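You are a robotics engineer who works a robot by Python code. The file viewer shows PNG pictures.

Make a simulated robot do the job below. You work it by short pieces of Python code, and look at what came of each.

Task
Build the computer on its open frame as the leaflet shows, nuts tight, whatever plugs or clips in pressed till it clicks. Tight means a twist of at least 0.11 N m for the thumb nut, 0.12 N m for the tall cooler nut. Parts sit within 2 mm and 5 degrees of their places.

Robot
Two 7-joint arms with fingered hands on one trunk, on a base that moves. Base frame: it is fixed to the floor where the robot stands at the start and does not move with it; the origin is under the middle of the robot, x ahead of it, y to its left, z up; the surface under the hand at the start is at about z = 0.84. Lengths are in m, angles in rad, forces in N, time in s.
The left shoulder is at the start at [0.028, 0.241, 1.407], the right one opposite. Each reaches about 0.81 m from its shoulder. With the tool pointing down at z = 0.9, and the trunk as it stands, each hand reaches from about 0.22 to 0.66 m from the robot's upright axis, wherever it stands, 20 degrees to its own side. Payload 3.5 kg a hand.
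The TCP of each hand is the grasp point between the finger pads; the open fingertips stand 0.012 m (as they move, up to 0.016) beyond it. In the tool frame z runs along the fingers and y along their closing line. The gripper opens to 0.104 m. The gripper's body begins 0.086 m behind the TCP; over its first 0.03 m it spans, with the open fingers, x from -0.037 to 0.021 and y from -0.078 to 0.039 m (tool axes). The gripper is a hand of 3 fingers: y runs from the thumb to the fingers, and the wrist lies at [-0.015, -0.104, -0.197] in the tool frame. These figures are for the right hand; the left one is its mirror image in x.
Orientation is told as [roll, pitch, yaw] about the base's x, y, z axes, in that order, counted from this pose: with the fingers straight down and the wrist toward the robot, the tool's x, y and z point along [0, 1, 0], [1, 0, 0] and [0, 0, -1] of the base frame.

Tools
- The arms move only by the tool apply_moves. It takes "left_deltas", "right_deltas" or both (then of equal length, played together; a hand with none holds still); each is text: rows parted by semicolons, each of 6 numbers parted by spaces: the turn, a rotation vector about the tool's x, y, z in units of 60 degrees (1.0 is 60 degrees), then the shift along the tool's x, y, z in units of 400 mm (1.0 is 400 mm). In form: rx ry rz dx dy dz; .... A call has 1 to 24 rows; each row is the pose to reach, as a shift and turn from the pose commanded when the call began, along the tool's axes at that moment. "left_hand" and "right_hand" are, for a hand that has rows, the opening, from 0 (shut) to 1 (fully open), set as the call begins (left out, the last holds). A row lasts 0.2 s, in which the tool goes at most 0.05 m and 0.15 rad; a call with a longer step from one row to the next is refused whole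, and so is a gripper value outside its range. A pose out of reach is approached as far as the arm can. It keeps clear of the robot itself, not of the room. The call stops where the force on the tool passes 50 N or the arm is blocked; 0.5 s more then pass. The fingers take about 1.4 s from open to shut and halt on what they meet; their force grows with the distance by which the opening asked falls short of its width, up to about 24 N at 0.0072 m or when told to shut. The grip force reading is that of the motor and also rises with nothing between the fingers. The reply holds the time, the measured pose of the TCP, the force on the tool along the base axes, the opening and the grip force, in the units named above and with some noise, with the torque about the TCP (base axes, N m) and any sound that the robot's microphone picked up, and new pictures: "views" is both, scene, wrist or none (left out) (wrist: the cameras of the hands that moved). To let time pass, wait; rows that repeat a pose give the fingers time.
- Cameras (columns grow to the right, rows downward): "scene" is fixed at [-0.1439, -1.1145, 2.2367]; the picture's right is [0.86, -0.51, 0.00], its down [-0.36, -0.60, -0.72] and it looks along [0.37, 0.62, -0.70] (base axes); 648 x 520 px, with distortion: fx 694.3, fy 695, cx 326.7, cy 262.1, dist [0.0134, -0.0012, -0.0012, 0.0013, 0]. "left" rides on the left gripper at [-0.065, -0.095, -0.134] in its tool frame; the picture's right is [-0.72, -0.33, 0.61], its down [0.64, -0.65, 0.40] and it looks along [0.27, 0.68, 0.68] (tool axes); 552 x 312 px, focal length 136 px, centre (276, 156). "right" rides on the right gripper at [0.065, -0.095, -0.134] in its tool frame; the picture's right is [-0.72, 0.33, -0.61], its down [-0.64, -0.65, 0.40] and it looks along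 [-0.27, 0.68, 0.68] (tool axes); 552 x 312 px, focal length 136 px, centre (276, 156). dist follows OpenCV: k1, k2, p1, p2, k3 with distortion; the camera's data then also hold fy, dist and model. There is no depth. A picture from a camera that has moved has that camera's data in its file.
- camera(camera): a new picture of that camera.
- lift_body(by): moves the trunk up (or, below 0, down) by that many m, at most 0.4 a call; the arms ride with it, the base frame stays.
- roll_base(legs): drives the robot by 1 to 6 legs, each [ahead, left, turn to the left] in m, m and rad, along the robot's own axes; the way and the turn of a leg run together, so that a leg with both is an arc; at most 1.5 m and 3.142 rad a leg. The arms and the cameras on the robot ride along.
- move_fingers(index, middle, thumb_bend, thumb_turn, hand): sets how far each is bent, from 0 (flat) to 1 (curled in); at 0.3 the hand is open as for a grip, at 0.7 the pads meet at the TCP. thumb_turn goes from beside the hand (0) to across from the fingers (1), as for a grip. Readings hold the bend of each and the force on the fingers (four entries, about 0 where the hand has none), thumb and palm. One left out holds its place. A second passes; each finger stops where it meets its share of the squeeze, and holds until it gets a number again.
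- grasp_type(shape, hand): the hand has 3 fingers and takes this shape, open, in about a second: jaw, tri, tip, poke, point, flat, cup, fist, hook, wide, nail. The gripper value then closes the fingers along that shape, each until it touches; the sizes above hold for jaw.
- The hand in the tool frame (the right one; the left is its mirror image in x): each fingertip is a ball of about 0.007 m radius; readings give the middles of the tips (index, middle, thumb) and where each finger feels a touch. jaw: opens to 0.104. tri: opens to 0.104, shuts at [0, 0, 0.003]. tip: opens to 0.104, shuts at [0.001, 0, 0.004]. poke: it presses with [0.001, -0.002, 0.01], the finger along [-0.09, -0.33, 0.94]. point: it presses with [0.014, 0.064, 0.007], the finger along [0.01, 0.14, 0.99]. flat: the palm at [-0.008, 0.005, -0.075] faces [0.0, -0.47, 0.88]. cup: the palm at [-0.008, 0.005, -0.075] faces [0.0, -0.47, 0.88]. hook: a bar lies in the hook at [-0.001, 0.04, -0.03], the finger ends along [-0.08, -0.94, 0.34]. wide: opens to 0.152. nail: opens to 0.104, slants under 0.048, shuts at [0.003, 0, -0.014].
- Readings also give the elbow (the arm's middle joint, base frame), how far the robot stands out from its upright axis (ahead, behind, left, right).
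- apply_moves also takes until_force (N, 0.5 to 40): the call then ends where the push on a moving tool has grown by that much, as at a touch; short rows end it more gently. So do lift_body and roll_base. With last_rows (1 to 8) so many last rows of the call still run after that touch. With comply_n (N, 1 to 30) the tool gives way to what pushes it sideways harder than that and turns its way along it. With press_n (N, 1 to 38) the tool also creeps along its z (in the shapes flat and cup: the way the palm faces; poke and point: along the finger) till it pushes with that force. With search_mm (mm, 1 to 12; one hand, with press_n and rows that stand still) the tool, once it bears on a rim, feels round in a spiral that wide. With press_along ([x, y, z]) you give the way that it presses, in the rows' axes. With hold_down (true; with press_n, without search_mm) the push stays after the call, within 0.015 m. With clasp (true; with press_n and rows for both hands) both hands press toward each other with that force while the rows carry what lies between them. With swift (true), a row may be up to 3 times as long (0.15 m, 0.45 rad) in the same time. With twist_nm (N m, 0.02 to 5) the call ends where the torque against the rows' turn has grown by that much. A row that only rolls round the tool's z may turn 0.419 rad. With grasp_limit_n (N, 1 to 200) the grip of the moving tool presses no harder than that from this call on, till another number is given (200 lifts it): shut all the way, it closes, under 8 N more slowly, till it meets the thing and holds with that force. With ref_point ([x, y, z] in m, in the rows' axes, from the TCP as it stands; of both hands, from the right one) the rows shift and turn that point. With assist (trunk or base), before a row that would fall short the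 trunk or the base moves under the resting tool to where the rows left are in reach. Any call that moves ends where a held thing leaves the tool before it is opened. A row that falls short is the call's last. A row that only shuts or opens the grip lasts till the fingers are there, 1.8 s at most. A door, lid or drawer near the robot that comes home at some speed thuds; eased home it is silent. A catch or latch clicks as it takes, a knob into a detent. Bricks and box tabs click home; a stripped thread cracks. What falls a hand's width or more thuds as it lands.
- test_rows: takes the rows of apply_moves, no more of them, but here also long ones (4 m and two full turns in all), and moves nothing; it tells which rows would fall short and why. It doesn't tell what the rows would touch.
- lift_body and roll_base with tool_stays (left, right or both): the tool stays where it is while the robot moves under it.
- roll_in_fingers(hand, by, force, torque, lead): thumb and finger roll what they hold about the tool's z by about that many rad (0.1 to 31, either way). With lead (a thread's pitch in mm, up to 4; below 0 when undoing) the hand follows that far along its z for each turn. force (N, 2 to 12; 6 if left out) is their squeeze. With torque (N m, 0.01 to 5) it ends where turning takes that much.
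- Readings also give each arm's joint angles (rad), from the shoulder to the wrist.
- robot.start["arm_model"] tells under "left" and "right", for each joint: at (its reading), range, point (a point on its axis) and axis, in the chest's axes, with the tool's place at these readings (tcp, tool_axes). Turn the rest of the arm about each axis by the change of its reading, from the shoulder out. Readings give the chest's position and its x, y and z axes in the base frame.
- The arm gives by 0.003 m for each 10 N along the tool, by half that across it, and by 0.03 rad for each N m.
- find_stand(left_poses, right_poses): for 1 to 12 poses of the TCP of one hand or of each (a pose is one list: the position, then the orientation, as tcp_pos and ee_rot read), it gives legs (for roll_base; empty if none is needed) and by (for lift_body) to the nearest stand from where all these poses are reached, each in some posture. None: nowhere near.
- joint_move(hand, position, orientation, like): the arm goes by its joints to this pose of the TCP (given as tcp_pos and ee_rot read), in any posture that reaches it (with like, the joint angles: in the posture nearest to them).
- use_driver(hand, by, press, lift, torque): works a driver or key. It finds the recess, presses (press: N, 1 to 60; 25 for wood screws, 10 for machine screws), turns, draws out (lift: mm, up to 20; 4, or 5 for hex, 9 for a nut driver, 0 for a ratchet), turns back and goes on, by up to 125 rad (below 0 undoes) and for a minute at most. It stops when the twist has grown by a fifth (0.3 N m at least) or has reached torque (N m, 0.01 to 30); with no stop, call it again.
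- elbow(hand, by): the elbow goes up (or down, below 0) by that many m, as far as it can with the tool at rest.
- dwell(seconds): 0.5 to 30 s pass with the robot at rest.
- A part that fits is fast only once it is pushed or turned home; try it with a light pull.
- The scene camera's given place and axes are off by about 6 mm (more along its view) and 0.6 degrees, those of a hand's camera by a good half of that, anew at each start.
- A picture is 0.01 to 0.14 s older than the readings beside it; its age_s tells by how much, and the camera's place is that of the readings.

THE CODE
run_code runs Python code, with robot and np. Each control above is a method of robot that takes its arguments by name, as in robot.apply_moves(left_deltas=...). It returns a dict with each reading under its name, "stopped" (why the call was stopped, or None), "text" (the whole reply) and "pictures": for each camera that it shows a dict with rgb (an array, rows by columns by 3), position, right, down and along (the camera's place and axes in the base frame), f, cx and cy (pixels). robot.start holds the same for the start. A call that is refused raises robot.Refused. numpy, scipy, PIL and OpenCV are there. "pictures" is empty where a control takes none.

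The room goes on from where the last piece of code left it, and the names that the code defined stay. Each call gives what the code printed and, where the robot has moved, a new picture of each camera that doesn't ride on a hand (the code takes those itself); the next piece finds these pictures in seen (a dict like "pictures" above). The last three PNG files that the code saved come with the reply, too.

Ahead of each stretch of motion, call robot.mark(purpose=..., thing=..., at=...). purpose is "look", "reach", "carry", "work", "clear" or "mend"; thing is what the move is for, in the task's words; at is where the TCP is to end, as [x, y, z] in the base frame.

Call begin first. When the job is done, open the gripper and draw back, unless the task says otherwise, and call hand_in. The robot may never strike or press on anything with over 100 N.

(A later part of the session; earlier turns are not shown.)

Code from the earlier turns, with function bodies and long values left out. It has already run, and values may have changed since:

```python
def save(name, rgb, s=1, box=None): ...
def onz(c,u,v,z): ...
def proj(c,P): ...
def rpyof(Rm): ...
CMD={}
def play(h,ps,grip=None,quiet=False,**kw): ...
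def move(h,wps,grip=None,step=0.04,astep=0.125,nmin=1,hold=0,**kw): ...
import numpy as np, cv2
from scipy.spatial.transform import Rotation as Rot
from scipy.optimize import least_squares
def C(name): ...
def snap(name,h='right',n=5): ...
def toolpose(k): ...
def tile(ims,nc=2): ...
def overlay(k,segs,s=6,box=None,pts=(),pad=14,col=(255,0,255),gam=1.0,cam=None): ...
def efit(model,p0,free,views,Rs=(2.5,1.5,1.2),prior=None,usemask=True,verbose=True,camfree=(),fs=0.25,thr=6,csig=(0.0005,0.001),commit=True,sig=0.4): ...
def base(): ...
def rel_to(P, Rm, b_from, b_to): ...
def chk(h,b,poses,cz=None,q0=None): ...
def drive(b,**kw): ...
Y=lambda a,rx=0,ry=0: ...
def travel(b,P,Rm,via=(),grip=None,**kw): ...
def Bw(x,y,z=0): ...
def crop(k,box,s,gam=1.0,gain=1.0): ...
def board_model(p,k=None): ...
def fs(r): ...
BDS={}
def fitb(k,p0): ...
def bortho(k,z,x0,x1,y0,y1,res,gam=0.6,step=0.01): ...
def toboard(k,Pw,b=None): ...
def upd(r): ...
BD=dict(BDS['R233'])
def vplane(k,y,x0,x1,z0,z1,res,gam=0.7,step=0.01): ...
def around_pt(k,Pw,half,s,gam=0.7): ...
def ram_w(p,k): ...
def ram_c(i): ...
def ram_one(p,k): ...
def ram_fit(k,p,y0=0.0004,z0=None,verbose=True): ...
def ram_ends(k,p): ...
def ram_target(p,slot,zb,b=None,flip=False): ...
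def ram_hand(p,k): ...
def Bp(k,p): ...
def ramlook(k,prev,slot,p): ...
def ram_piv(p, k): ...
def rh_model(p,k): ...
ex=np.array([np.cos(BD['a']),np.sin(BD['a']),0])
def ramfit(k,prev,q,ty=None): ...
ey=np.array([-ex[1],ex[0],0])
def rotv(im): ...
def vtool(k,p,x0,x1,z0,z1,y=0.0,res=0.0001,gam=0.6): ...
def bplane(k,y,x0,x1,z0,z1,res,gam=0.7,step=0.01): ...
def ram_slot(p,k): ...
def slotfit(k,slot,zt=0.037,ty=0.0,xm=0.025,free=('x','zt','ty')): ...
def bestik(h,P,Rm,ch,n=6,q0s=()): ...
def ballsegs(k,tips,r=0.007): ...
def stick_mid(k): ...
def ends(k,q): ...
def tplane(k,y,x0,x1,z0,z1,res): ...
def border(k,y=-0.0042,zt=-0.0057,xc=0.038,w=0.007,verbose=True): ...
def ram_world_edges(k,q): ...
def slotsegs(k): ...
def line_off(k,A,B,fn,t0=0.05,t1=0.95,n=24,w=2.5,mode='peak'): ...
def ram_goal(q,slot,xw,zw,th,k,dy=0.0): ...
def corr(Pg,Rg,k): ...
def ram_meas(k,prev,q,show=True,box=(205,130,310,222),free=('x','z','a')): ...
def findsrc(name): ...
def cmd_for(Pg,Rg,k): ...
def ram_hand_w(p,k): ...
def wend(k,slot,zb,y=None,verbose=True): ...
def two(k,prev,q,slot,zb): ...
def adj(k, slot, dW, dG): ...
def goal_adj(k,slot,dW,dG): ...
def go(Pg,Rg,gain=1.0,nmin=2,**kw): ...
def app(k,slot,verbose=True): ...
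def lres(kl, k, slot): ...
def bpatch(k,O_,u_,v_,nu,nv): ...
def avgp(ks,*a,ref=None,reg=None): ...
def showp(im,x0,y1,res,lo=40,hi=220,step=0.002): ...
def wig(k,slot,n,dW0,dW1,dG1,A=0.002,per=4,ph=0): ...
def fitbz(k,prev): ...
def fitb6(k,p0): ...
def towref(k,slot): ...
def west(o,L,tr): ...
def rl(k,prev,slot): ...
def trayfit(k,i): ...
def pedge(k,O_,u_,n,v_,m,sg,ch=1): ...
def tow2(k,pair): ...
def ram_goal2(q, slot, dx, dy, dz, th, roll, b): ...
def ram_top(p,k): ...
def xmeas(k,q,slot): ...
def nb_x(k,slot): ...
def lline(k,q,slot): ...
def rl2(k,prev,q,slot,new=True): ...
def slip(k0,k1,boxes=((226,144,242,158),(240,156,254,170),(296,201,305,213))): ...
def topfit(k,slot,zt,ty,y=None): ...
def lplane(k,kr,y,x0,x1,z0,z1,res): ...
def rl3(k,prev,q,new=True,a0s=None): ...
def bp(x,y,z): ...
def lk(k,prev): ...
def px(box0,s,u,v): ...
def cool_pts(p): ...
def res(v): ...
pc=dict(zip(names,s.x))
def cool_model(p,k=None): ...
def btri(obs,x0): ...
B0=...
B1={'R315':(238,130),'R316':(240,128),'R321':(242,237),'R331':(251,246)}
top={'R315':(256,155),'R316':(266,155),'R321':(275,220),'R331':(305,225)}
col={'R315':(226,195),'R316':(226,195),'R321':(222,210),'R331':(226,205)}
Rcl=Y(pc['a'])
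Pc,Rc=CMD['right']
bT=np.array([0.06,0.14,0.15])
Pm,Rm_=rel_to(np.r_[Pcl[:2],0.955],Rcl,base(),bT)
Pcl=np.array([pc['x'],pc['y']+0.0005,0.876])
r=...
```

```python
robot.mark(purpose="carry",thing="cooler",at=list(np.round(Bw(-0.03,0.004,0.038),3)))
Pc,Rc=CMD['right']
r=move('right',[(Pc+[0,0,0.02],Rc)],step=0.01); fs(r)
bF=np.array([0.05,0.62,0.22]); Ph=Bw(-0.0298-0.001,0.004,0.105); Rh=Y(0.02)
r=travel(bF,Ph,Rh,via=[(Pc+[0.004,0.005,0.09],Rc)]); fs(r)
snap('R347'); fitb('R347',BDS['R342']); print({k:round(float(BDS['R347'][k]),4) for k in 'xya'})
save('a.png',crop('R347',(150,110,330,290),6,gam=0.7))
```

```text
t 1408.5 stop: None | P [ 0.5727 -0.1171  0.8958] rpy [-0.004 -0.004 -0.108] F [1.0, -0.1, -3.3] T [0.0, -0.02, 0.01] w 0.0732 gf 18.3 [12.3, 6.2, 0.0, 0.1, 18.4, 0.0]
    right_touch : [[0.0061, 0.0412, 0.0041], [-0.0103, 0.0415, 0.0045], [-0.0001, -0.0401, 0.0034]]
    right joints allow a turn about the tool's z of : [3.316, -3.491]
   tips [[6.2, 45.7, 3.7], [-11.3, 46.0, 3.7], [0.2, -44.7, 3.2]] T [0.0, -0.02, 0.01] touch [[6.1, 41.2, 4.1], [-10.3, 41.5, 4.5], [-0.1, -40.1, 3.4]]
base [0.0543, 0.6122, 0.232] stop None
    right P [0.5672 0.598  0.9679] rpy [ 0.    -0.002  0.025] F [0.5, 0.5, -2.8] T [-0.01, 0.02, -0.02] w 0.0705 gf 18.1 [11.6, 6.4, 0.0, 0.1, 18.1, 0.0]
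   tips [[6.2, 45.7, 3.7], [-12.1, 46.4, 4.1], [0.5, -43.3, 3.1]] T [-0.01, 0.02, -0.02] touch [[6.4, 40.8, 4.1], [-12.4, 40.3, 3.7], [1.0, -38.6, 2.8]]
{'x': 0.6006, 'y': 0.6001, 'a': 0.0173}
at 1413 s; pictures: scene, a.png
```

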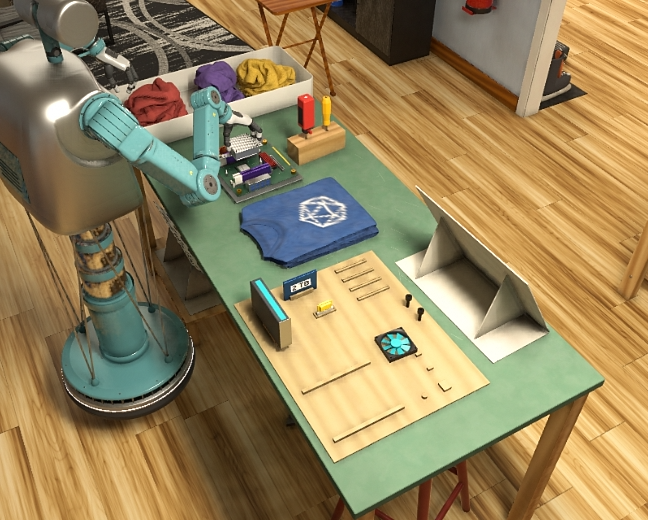

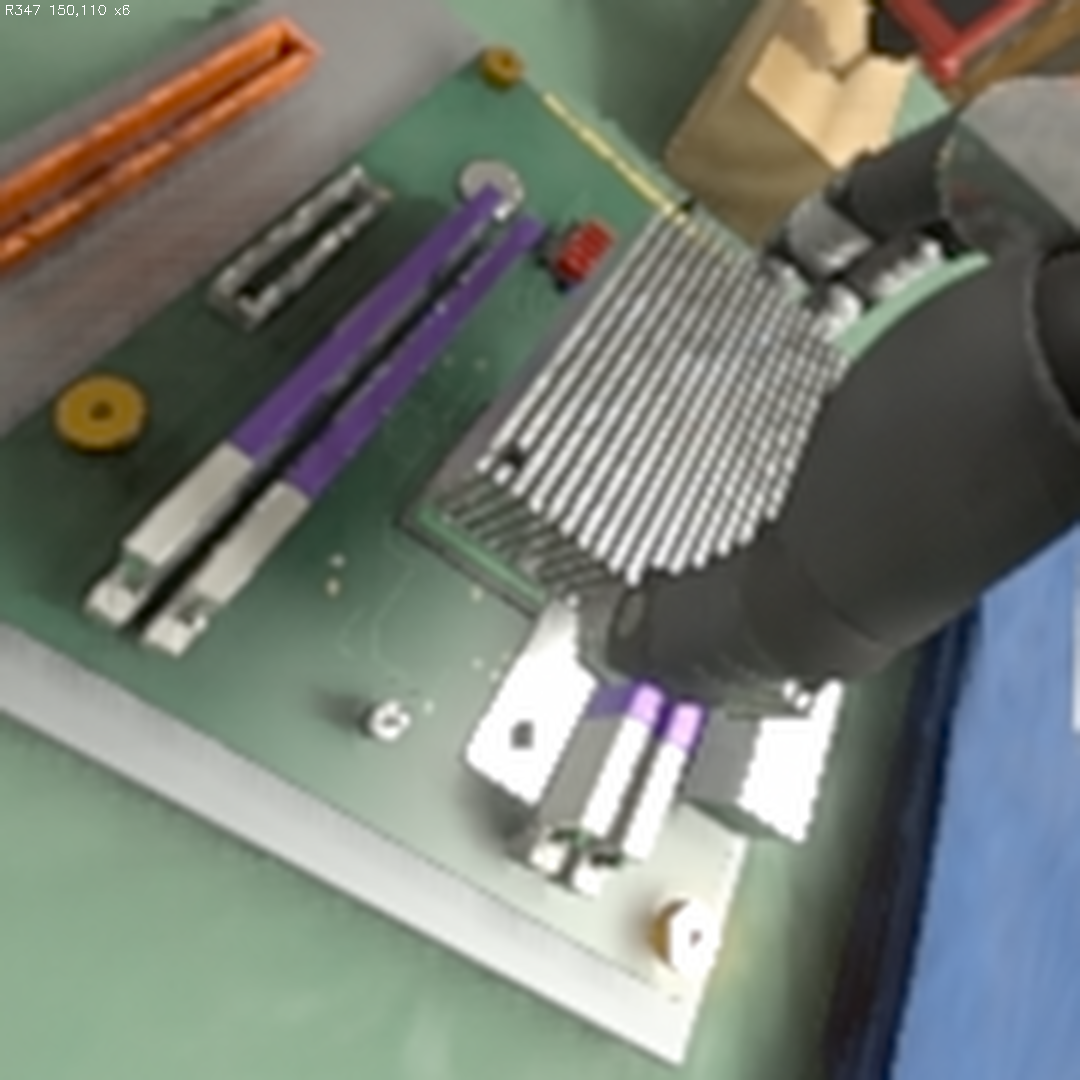

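```python
MC=np.array([[0,1,0],[1,0,0],[0,0,-1.]])
def cool_frame(q,k=None,pose_=None):
    P,Rm=pose_ or toolpose(k); return P+Rm@np.array([q['x'],q['y'],q['z']]),Rm@Rot.from_euler('xyz',[q['tx'],q['ty'],q['a']]).as_matrix()@MC
def cool_hand(q,k):
    O_,Rr_=cool_frame(q,k); W=lambda *v:O_+Rr_@np.array(v); dl=q.get('dl',-0.0268); w=q.get('w',0.0078); L=q.get('L',0.0695); hy=q.get('hy',0.04)
    return {'la':(W(-L+0.002,w,dl),W(-0.046,w,dl)),'lb':(W(-L+0.002,-w,dl),W(-0.052,-w,dl)),'le':(W(-L,-w+0.002,dl),W(-L,w-0.002,dl)),
            'f0':(W(-0.038,hy,0),W(0.03,hy,0))}
def cool_hpts(q,k):
    O_,Rr_=cool_frame(q,k); W=lambda *v:O_+Rr_@np.array(v); dl=q.get('dl',-0.0268)
    return {'h1':W(-0.062,0,dl),'h2':W(0.062,0,dl),'c1':W(-0.04,0.0395,0),'c2':W(0.04,0.0395,0),'c4':W(-0.04,-0.0395,0),'p1':W(-0.036,0.036,0.002),'p2':W(0.036,0.036,0.002),'l1':W(-0.0695,0.0078,dl),'l2':W(-0.0695,-0.0078,dl)}
P_,R_=toolpose('R346'); o=R_.T@(np.array([pc['x'],pc['y'],pc['zt']])-P_); print(o)
qc=dict(x=o[0],y=0.0008,z=o[2],a=0,tx=0.0,ty=0.0)
man={'h1':(522,735),'c1':(481,467),'c2':(672,205),'c4':(806,706),'p1':(514,458),'l1':(466,759),'l2':(529,802)}
def fitc(q,k,man,free=('x','y','a','tx','ty')):
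    def f(v):
        qq=dict(q,**dict(zip(free,v))); P=cool_hpts(qq,k); return np.concatenate([proj(C(k),P[n][None])[0]-u for n,u in man.items()])
    s=least_squares(f,[q[n] for n in free],x_scale=1e-3); print(dict(zip(free,s.x.round(4))),s.fun.round(1),(np.sqrt(np.diag(np.linalg.inv(s.jac.T@s.jac)))*0.3).round(4)); return dict(q,**dict(zip(free,s.x)))
q1=fitc(qc,'R347',{n:px((150,110),6,*u) for n,u in man.items()})
q2=fitc(qc,'R347',{n:px((150,110),6,*u) for n,u in man.items()},('x','y','a'))
save('a.png',tile([overlay('R347',cool_hand(q_,'R347'),s=7,box=(210,135,300,255),pts=list(cool_hpts(q_,'R347').values()),gam=0.8) for q_ in (q1,q2)]))
for k in ('R345','R346','R347'):
    pass
save('b.png',tile([crop(k,(210,135,300,255),6,gam=1.0) for k in ('R345','R346','R347')],3))
```

```text
[-0.0012 -0.0002 -0.0058]
{'x': np.float64(-0.0001), 'y': np.float64(0.0012), 'a': np.float64(0.012), 'tx': np.float64(0.0263), 'ty': np.float64(0.016)} [ 0.1  0.2 -0.4 -0.3  0.2 -2.6  1.   1.8  0.  -0.4 -0.5 -0.1  1.   0.2] [0.0002 0.0001 0.0043 0.006  0.0088]
{'x': np.float64(-0.0005), 'y': np.float64(0.0012), 'a': np.float64(0.0151)} [ 0.2 -0.2 -0.8  0.2  0.7 -2.5  0.8  2.1 -0.4  0.1 -0.4 -0.5  1.  -0.2] [0.0002 0.0001 0.0031]
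at 1413 s; pictures: a.png, b.png
```

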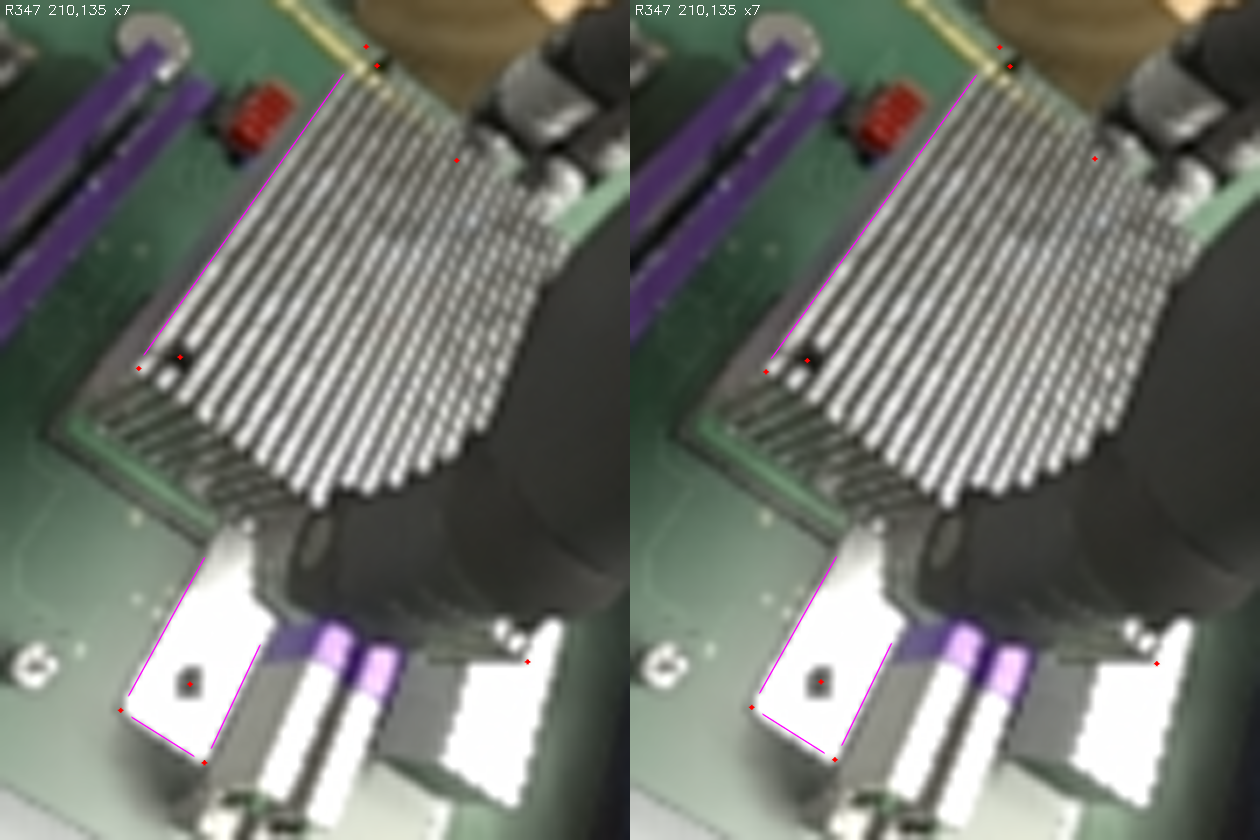

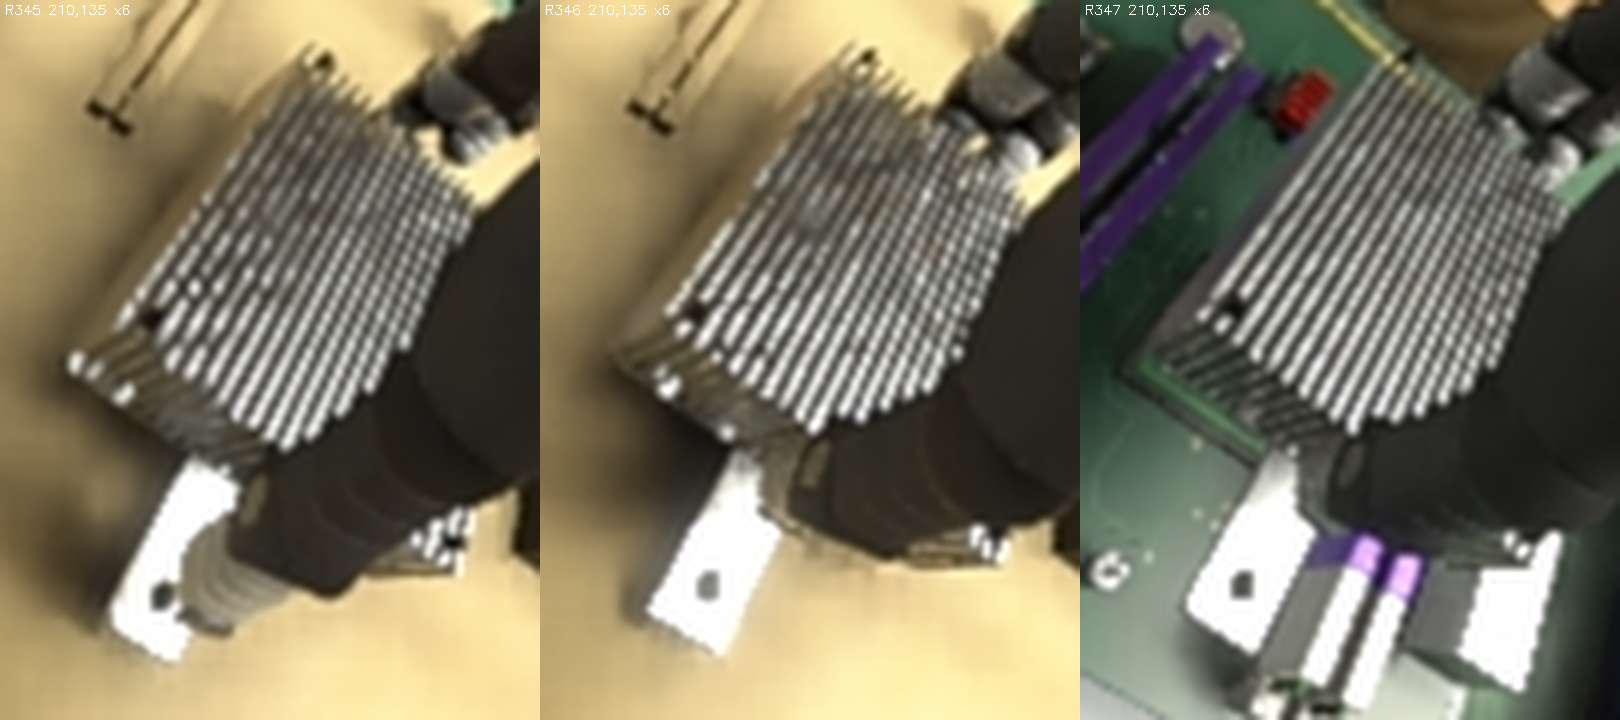

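```python
from scipy.ndimage import map_coordinates
from scipy.optimize import minimize
def finscore(q,k,pitch,y0):
    O_,Rr_=cool_frame(q,k); im=np.asarray(C(k)['rgb'],np.float32).mean(-1)
    xs=np.linspace(-0.028,0.028,40); sc=0
    for j in range(11):
        for off,sg in ((0,1),(-pitch/2,-1)):
            P=O_+np.c_[xs,np.full(40,y0-j*pitch+off),np.zeros(40)]@Rr_.T; u=proj(C(k),P); sc+=sg*map_coordinates(im,[u[:,1],u[:,0]],order=3,mode='nearest').mean()
    return sc/11
def finfit(k,q,free=('x','a')):
    best=None
    for pitch in (0.00395,):
        f=lambda v:-finscore(dict(q,**{n:v[i]*(1e-3 if n in 'xyz' else 1e-2) for i,n in enumerate(free)}),k,v[-1]*1e-3,0.0395)
        s=minimize(f,[q[n]*(1e3 if n in 'xyz' else 1e2) for n in free]+[pitch*1e3],method='Nelder-Mead',options=dict(initial_simplex=None,xatol=0.01,fatol=0.01))
    print(k,dict(zip(free,s.x.round(3))),'pitch',s.x[-1].round(3),'score',-s.fun)
    return dict(q,**{n:s.x[i]*(1e-3 if n in 'xyz' else 1e-2) for i,n in enumerate(free)})
for k in ('R345','R346','R347'):
    qf=finfit(k,dict(q2,x=-0.001,a=0.005))
for k in ('R346','R347'):
    qf=finfit(k,dict(q2,x=-0.001,a=0.005,tx=0.005),('x','a','tx'))
man2={n:px((150,110),6,*u) for n,u in {'h1':(522,735),'p1':(514,458),'p2':(683,211),'l1':(466,759),'l2':(529,802)}.items()}
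man2['p2']=px((210,135),7,379,66)
q2=fitc(qc,'R347',man2,('x','y','a')); q1=fitc(qc,'R347',man2,('x','y','a','ty'))
```

```text
R345 {'x': np.float64(-1.059), 'a': np.float64(0.513)} pitch 3.603 score 57.62517166137695
R346 {'x': np.float64(-1.024), 'a': np.float64(0.49)} pitch 4.044 score 11.885245323181152
R347 {'x': np.float64(-0.185), 'a': np.float64(0.587)} pitch 4.075 score 16.756746292114258
R346 {'x': np.float64(-0.623), 'a': np.float64(0.848), 'tx': np.float64(0.652)} pitch 4.078 score 13.487628936767578
R347 {'x': np.float64(-0.211), 'a': np.float64(1.254), 'tx': np.float64(0.369)} pitch 4.075 score 16.936079025268555
{'x': np.float64(-0.0007), 'y': np.float64(0.001), 'a': np.float64(0.0194)} [ 0.   0.  -0.4  0.2  0.3  0.2 -0.6 -0.4  0.8  0. ] [0.0002 0.0001 0.0039]
{'x': np.float64(-0.0006), 'y': np.float64(0.0009), 'a': np.float64(0.0122), 'ty': np.float64(0.0176)} [-0.1  0.  -0.2  0.4  0.3 -0.1 -0.6 -0.3  0.7 -0. ] [0.0002 0.0001 0.0062 0.0117]
at 1413 s; pictures: none, as the robot has not moved
```

```python
def finfit(k,q,free=('x','a')):
    sc=lambda n:(1e-3 if n in 'xyz' else 1e-2)
    f=lambda v:-finscore(dict(q,**{n:v[i]*sc(n) for i,n in enumerate(free)}),k,0.0036,0.0396)
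    x0=np.array([q[n]/sc(n) for n in free]); s=minimize(f,x0,method='Nelder-Mead',options=dict(initial_simplex=np.vstack([x0,x0+0.5*np.eye(len(x0))]),xatol=0.01,fatol=0.01))
    print(k,dict(zip(free,s.x.round(3).tolist())),'score',round(-s.fun,1))
    return dict(q,**{n:s.x[i]*sc(n) for i,n in enumerate(free)})
for k in ('R345','R346','R347'):
    qf=finfit(k,dict(q2,x=-0.001,a=0.005)); finfit(k,qf,('x','a','tx','ty'))
P_,R_=toolpose('R345'); print(rpyof(R_),pc['a'])
```

```text
R345 {'x': -1.113, 'a': 0.05} score 58.5
R345 {'x': -1.484, 'a': -1.363, 'tx': -5.164, 'ty': -7.928} score 60.2
R346 {'x': -1.324, 'a': -0.135} score 62.6
R346 {'x': -1.688, 'a': -1.727, 'tx': -5.91, 'ty': -7.621} score 64.1
R347 {'x': -1.019, 'a': 1.039} score 81.8
R347 {'x': -1.193, 'a': 0.102, 'tx': -3.211, 'ty': -3.2} score 82.3
[-0.0042 -0.0043 -0.107 ] -0.10815503880949776
at 1413 s; pictures: none, as the robot has not moved
```

```python
qc=dict(x=-0.001,y=0.001,z=-0.0058,a=0.0104,tx=0.0,ty=0.0)
def cool_goal(q,b,zt,dx=0,dy=0,da=0):
    Dw=Rot.from_euler('z',b['a']+da).as_matrix(); Ow=np.array([b['x'],b['y'],b['z']])+Rot.from_euler('z',b['a']).as_matrix()@np.array([-0.0298+dx,0.004+dy,zt])
    Rm=Rot.from_euler('xy',[-0.003,-0.003]).as_matrix()@Dw@(Rot.from_euler('xyz',[q['tx'],q['ty'],q['a']]).as_matrix()@MC).T
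    return Ow-Rm@np.array([q['x'],q['y'],q['z']]),Rm
bb=dict(BD,x=0.6000,y=0.5997,a=0.0185)
Pg,Rg=cool_goal(qc,bb,0.058); print(Pg,rpyof(Rg))
r=move('right',[(Pg+[0,0,0.025],Rg)],step=0.02,quiet=True)
r=move('right',[(Pg,Rg)],step=0.01,until_force=4,hold=1)
def clook(k,prev,q):
    snap(k); fitb(k,BDS[prev]); q=finfit(k,q); P=cool_hpts(q,k)
    print('board',{n:round(float(BDS[k][n]),4) for n in 'xya'},'holes',[(toboard(k,P[n])*1e3).round(1).tolist() for n in ('h1','h2')])
    S=[Bp(k,(-0.0918,0.004,z)) for z in (0.012,0.024)]
    save('a.png',tile([crop(k,(170,110,330,290),5,gam=0.8),overlay(k,cool_hand(q,k),s=20,box=(215,212,255,252),pts=S+[P['h1']],gam=1.0)]))
    return q
qc=clook('R348','R342',qc)
```

```text
[0.5691 0.6041 0.9154] [-0.0031 -0.0029  0.0289]
t 1415.3 stop: None | P [0.5673 0.6027 0.9136] rpy [ 0.002 -0.002  0.025] F [0.4, 0.3, -2.1] T [0.0, 0.03, 0.01] w 0.0716 gf 17.1 [12.0, 6.2, 0.1, 0.0, 18.3, 0.0]
    right_touch : [[0.006, 0.0411, 0.0039], [-0.0109, 0.0414, 0.0039], [-0.0013, -0.0402, 0.0027]]
    right joints allow a turn about the tool's z of : [1.222, -2.793]
R348 {'x': -1.86, 'a': -1.428} score 76.4
board {'x': 0.5999, 'y': 0.6001, 'a': 0.0257} holes [[-93.5, 1.2, 29.6], [30.5, 3.0, 29.8]]
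at 1415 s; pictures: scene, a.png
```

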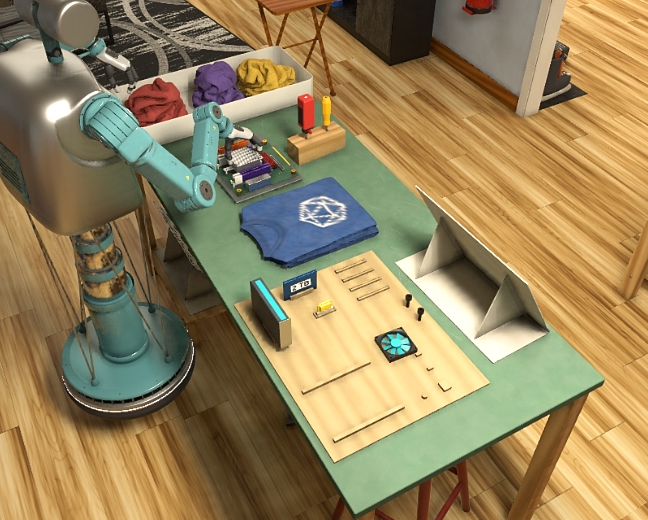

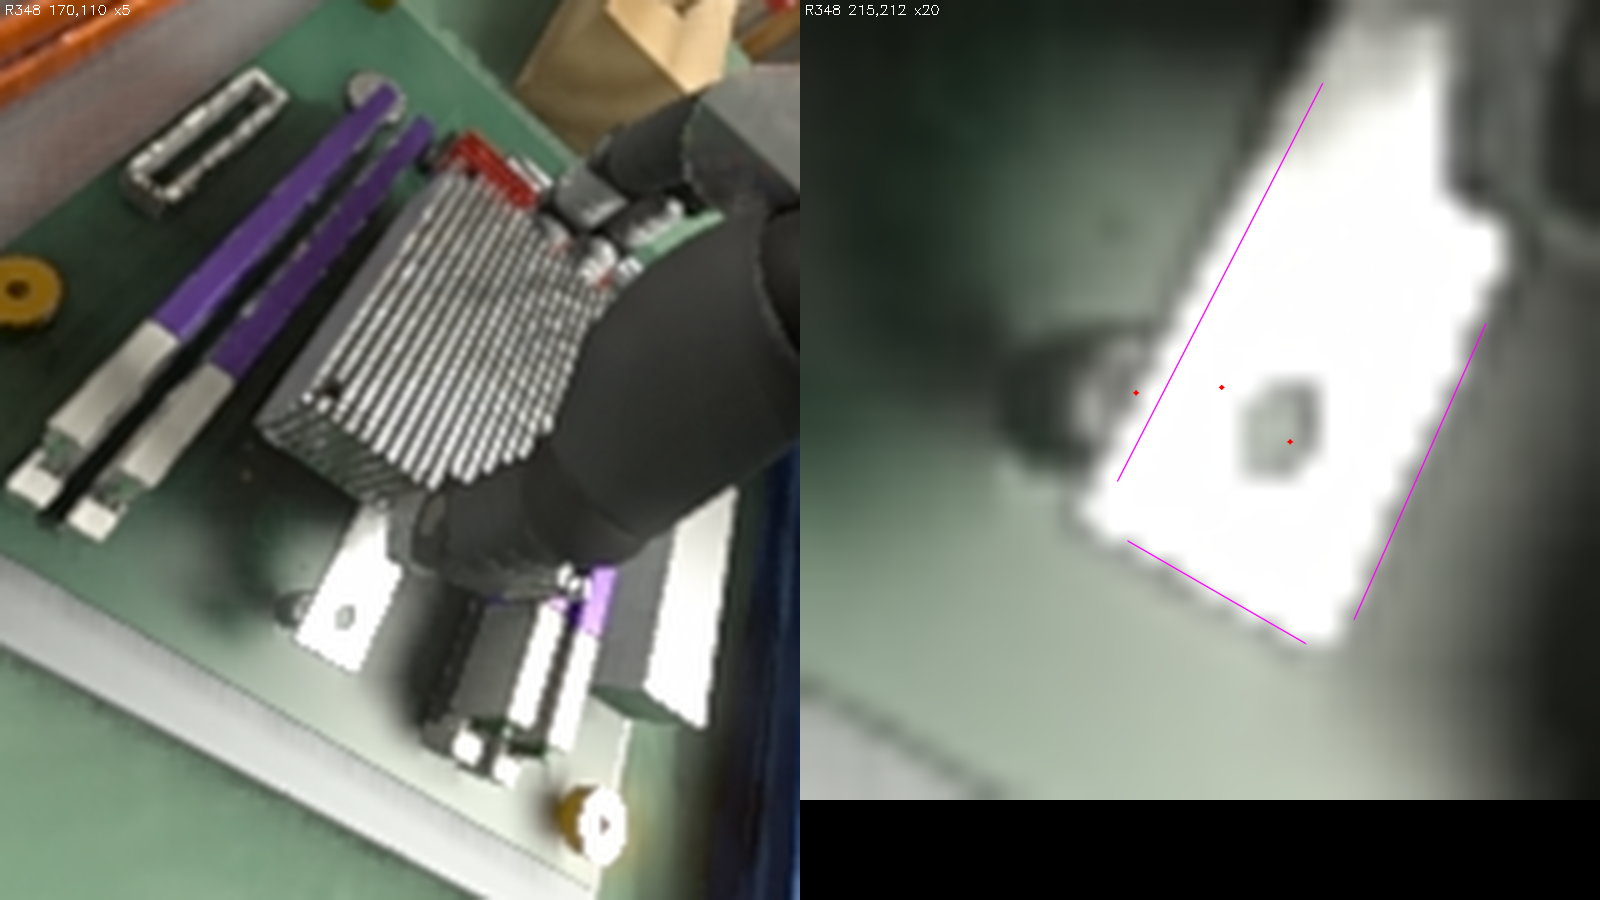

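```python
def ramtops(p,k):
    D=Rot.from_euler('z',p['a']).as_matrix(); O_=np.array([p['x'],p['y'],BD['z']]); W=lambda *v:O_+D@np.array(v); z=p.get('zt',0.0355)
    return {'s2':(W(-0.06,p['y2'],z),W(0.03,p['y2'],z)),'s3':(W(-0.06,p['y3'],z),W(0.02,p['y3'],z)),'s2w':(W(-0.091,p['y2'],z),W(-0.07,p['y2'],z)),
            'b2':(W(p['xb'],0.0525,z),W(p['xb'],0.058,z)),'b3':(W(p['xb'],0.066,z),W(p['xb'],0.072,z)),
            'edge':(W(-0.11,-0.08,0),W(-0.11,0.03,0))}
for k in ('R347','R348'):
    p_=efit(ramtops,dict(BDS[k],y2=0.0516,y3=0.0725,xb=-0.0667,a=0.0185),('x','y','a'),[k],Rs=(2.5,1.5,1.2),usemask=False,verbose=2)
save('a.png',overlay('R348',ramtops(p_,'R348'),s=6,box=(165,115,330,290),gam=0.7))
save('b.png',tile([bortho('R348',0.0355,-0.115,0.05,-0.075,0.085,0.0002),bortho('R348',0.012,-0.105,-0.075,-0.015,0.02,0.00005)]))
for k in ['R315','R316','R336','R339','R340','R341','R342','R343','R347']: print(k,{n:round(float(BDS[k][n]),4) for n in 'xya'})
```

```text
n 97 med px 0.267 x=0.6008(0.1) y=0.6011(0.1) a=0.0353(1.6)
[('R347', 's2', 25, 0.46), ('R347', 's3', 24, -0.4), ('R347', 's2w', 9, -0.04), ('R347', 'b2', 2, -0.19), ('R347', 'b3', 2, -0.01), ('R347', 'edge', 35, 0.03)]
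n 111 med px 0.242 x=0.5997(0.1) y=0.6008(0.1) a=0.0333(1.4)
[('R348', 's2', 28, 0.8), ('R348', 's3', 26, -0.32), ('R348', 's2w', 11, -0.02), ('R348', 'b2', 2, -0.47), ('R348', 'b3', 3, -0.22), ('R348', 'edge', 41, 0.08)]
R315 {'x': 0.6001, 'y': 0.6, 'a': 0.0156}
R316 {'x': 0.5993, 'y': 0.6001, 'a': 0.0196}
R336 {'x': 0.6002, 'y': 0.5995, 'a': 0.0244}
R339 {'x': 0.6001, 'y': 0.5997, 'a': 0.0268}
R340 {'x': 0.6004, 'y': 0.6, 'a': 0.027}
R341 {'x': 0.6003, 'y': 0.5994, 'a': 0.0209}
R342 {'x': 0.6002, 'y': 0.5993, 'a': 0.0207}
R343 {'x': 0.5995, 'y': 0.6013, 'a': 0.0212}
R347 {'x': 0.6006, 'y': 0.6001, 'a': 0.0173}
at 1415 s; pictures: a.png, b.png
```

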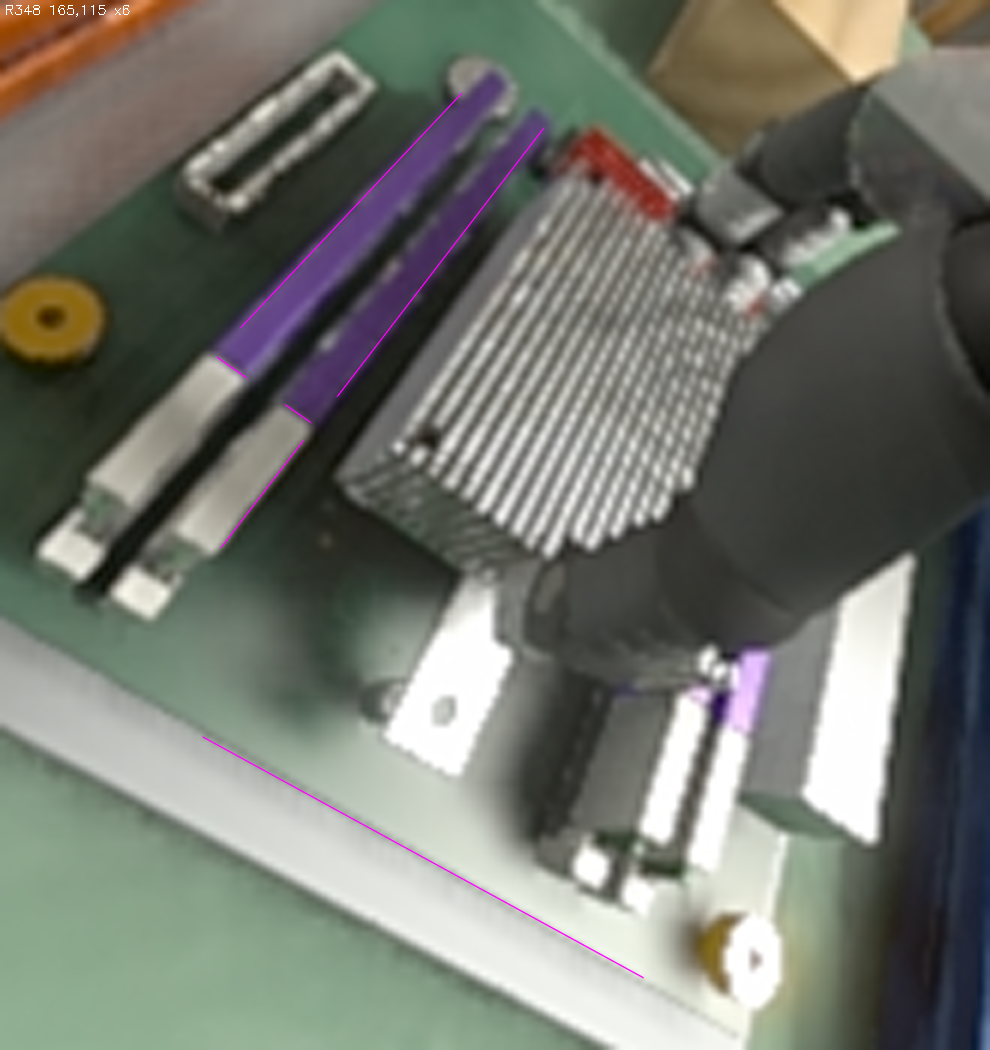

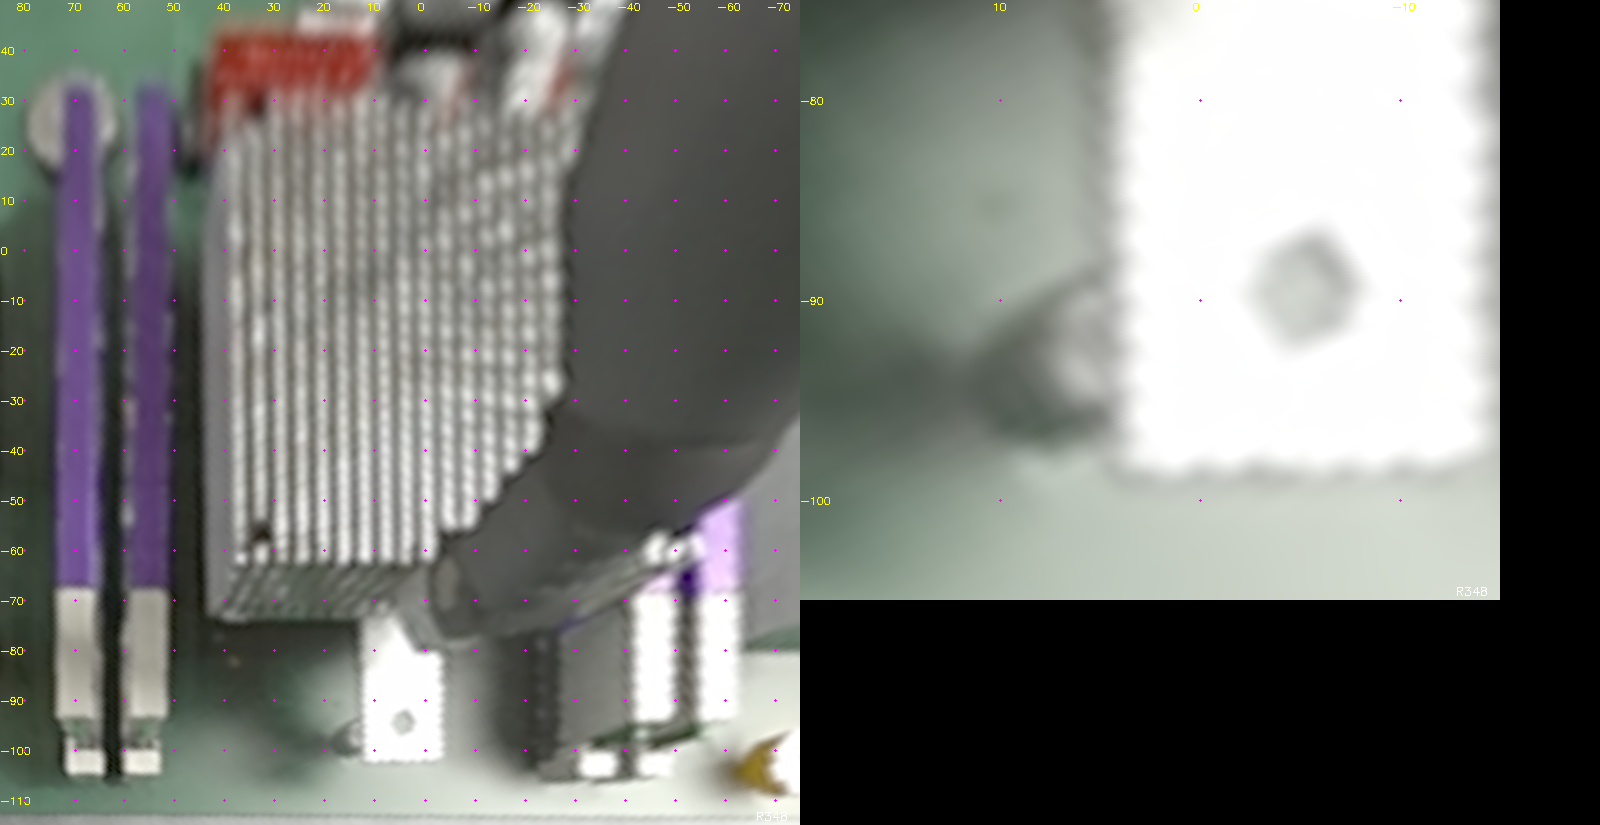

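```python
def cadj(k,q,d,da):
    Pc,Rc=CMD['right']; H=cool_hpts(q,k)['h1']+(Pc-toolpose(k)[0]); D=Rot.from_euler('z',da).as_matrix()
    return H+D@(Pc-H)+ex*d[0]+ey*d[1]+np.array([0,0,d[2]]),D@Rc
p1=cadj('R348',qc,(0.0013,0.0021,-0.0003),-0.02)
r=play('right',[p1,p1],until_force=4)
def stickyaw(k):
    out=[]
    for y in (0.0558,0.0693):
        c=[]
        for x in (-0.06,-0.04,-0.02,0.0,0.02):
            ys=np.arange(-0.0055,0.0055,0.0001); P=np.array([[Bp(k,(x+dx,y+v,0.0355)) for v in ys] for dx in np.arange(-0.008,0.009,0.002)]); u=proj(C(k),P.reshape(-1,3)); im=np.asarray(C(k)['rgb'],np.float32)
            s=map_coordinates(im[...,2]-im[...,1],[u[:,1],u[:,0]],order=3).reshape(P.shape[:2]).mean(0); s=np.clip(s-0.3*s.max(),0,None); c.append((x,(s*ys).sum()/s.sum()))
        c=np.array(c); pf=np.polyfit(c[:,0],c[:,1],1); out.append((round(pf[0],4),round(1e3*(pf[1]-0.06*pf[0]),2)))
    return out
def clook(k,prev,q):
    snap(k); BDS[k]=dict(BDS[prev],a=0.0185); BDS[k]=efit(board_model,dict(BD,**BDS[k]),['x','y'],[k],thr=4,Rs=(3,2,1.2),verbose=False)
    q=finfit(k,q); P=cool_hpts(q,k)
    print('board',{n:round(float(BDS[k][n]),4) for n in 'xya'},'holes',[(toboard(k,P[n])*1e3).round(1).tolist() for n in ('h1','h2')],'sticks (slope,dy)',stickyaw(k),'tcp',(toboard(k,toolpose(k)[0])*1e3).round(1))
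    zl=toboard(k,P['h1'])[2]
    save('a.png',tile([bortho(k,0.0355,-0.115,0.05,-0.075,0.085,0.0002),bortho(k,zl-0.0013,-0.107,-0.075,-0.012,0.022,0.00005,gam=1.0)]))
    return q
print(stickyaw('R348'))
qc=clook('R349','R348',qc)
```

```text
t 1416.0 stop: None | P [0.5694 0.6048 0.9138] rpy [0.    0.    0.007] F [0.4, -0.4, -2.9] T [0.01, 0.01, -0.03] w 0.0715 gf 18.0 [11.6, 6.7, 0.1, 0.0, 18.4, 0.1]
    right_touch : [[0.0064, 0.0408, 0.0036], [-0.0114, 0.0407, 0.0038], [-0.0009, -0.0393, 0.0029]]
    right joints allow a turn about the tool's z of : [1.222, -2.793]
[(np.float64(-0.0116), np.float64(-0.35)), (np.float64(-0.002), np.float64(0.05))]
R349 {'x': -1.632, 'a': -0.82} score 79.2
board {'x': 0.6, 'y': 0.5998, 'a': 0.0185} holes [[-90.7, 4.1, 29.4], [33.3, 3.7, 29.4]] sticks (slope,dy) [(np.float64(-0.0063), np.float64(-0.11)), (np.float64(0.0051), np.float64(0.16))] tcp [-29.6   5.5  50.4]
at 1416 s; pictures: scene, a.png
```

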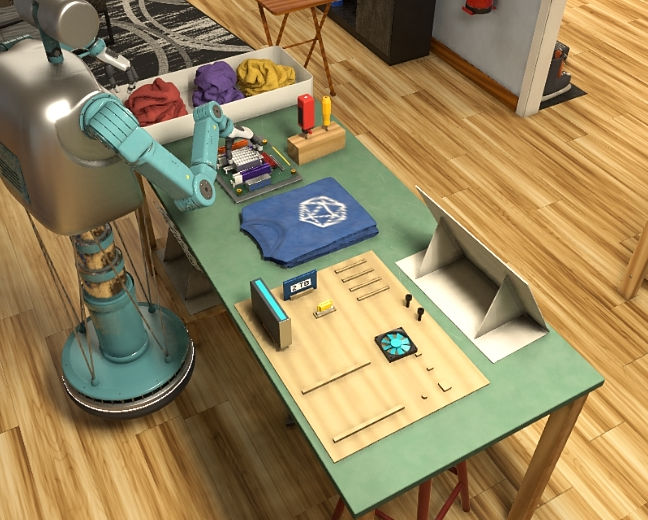

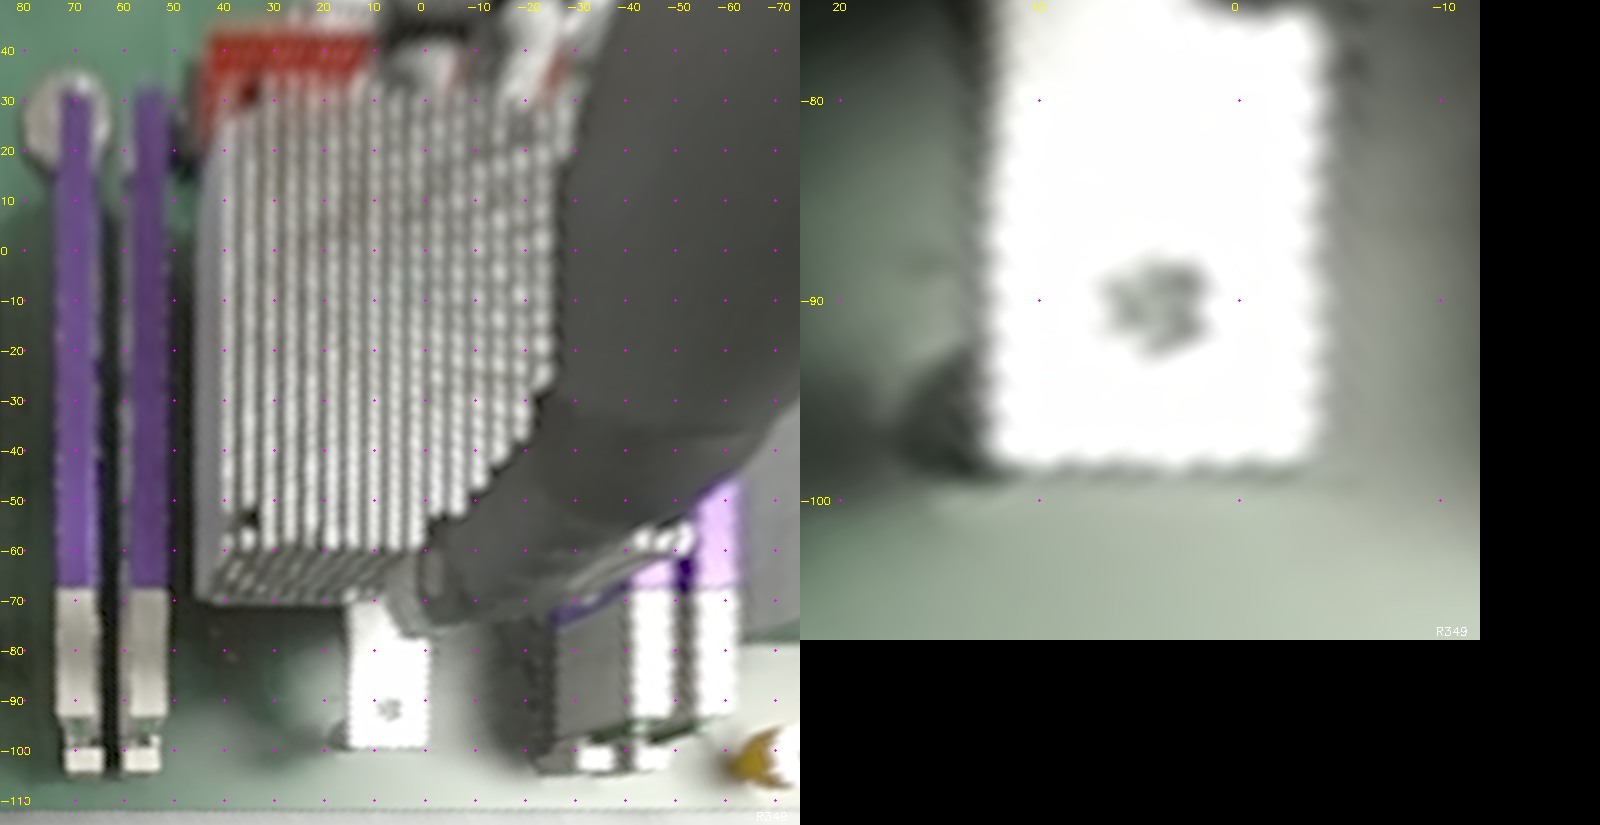

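```python
pa=cadj('R349',qc,(-0.0013,0.0,-0.0005),0.001)
r=play('right',[pa]+[(pa[0]+[0,0,-z_],pa[1]) for z_ in (0.0015,0.003,0.0045,0.006,0.0075)],until_force=3.5); fs(r)
qc=clook('R350','R349',qc)
```

```text
t 1417.5 stop: stopped in row 5 (right hand): the force on the tool changed by as much as was asked; the commanded pose now lies on the row's line, as far along as the tool got | P [0.5676 0.6044 0.9115] rpy [0.    0.002 0.008] F [0.5, -0.1, -1.7] T [-0.03, 0.1, 0.03] w 0.0711 gf 18.2 [11.8, 6.5, 0.1, 0.0, 18.2, 0.1]
    right_touch : [[0.0061, 0.0404, 0.0041], [-0.0105, 0.0417, 0.0043], [-0.0002, -0.0396, 0.0034]]
    right joints allow a turn about the tool's z of : [1.222, -2.793]
    stopped in row 5 (right hand) : the force on the tool changed by as much as was asked; the commanded pose now lies on the row's line, as far along as the tool got
   tips [[6.5, 44.4, 4.6], [-10.6, 46.5, 4.1], [0.3, -44.3, 3.3]] T [-0.03, 0.1, 0.03] touch [[6.1, 40.4, 4.1], [-10.5, 41.7, 4.3], [-0.2, -39.6, 3.4]]
R350 {'x': -0.943, 'a': 0.604} score 78.1
board {'x': 0.5999, 'y': 0.5999, 'a': 0.0185} holes [[-93.2, 5.3, 27.6], [30.8, 3.3, 27.3]] sticks (slope,dy) [(np.float64(-0.0053), np.float64(-0.2)), (np.float64(0.0046), np.float64(0.07))] tcp [-32.1   5.3  48.4]
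at 1418 s; pictures: scene, a.png
```

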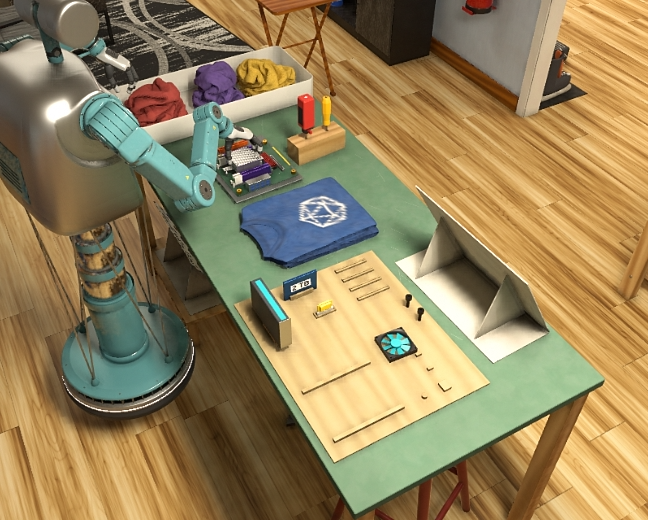

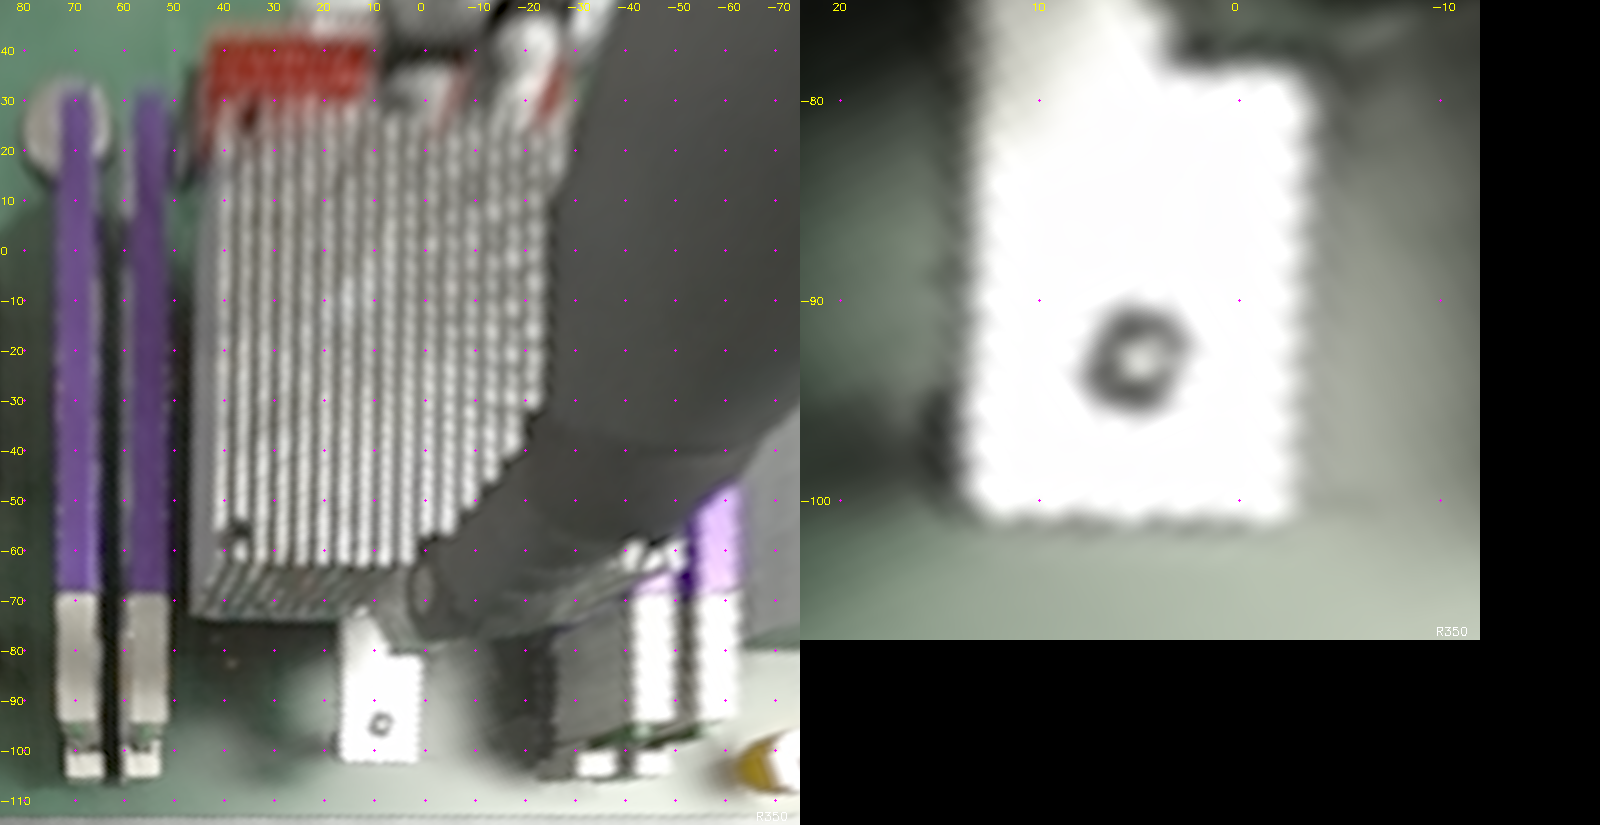

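```python
pa=cadj('R350',qc,(0.0006,-0.0013,0.0),0.016)
r=play('right',[pa,pa]+[(pa[0]+[0,0,-z_],pa[1]) for z_ in (0.001,0.002,0.0035,0.005,0.007)],until_force=3.5); fs(r)
qc=clook('R351','R350',qc)
```

```text
t 1419.3 stop: None | P [0.5679 0.6046 0.9039] rpy [-0.003 -0.004  0.024] F [-0.4, 0.3, -2.0] T [0.0, 0.0, -0.03] w 0.07 gf 17.6 [12.4, 7.2, 0.0, 0.0, 19.4, 0.0]
    right_touch : [[0.0063, 0.0415, 0.0036], [-0.0106, 0.0412, 0.0044], [0.0001, -0.0391, 0.0032]]
    right joints allow a turn about the tool's z of : [1.222, -2.618]
   tips [[6.5, 44.4, 4.6], [-10.6, 46.5, 4.1], [0.3, -44.3, 3.3]] T [0.0, 0.0, -0.03] touch [[6.3, 41.5, 3.6], [-10.6, 41.2, 4.4], [0.1, -39.1, 3.2]]
R351 {'x': -1.223, 'a': 0.281} score 77.5
board {'x': 0.6002, 'y': 0.5998, 'a': 0.0185} holes [[-93.0, 3.8, 19.6], [31.0, 4.2, 20.2]] sticks (slope,dy) [(np.float64(-0.0032), np.float64(-0.69)), (np.float64(0.0061), np.float64(-0.21))] tcp [-32.1   5.3  40.9]
at 1419 s; pictures: scene, a.png
```

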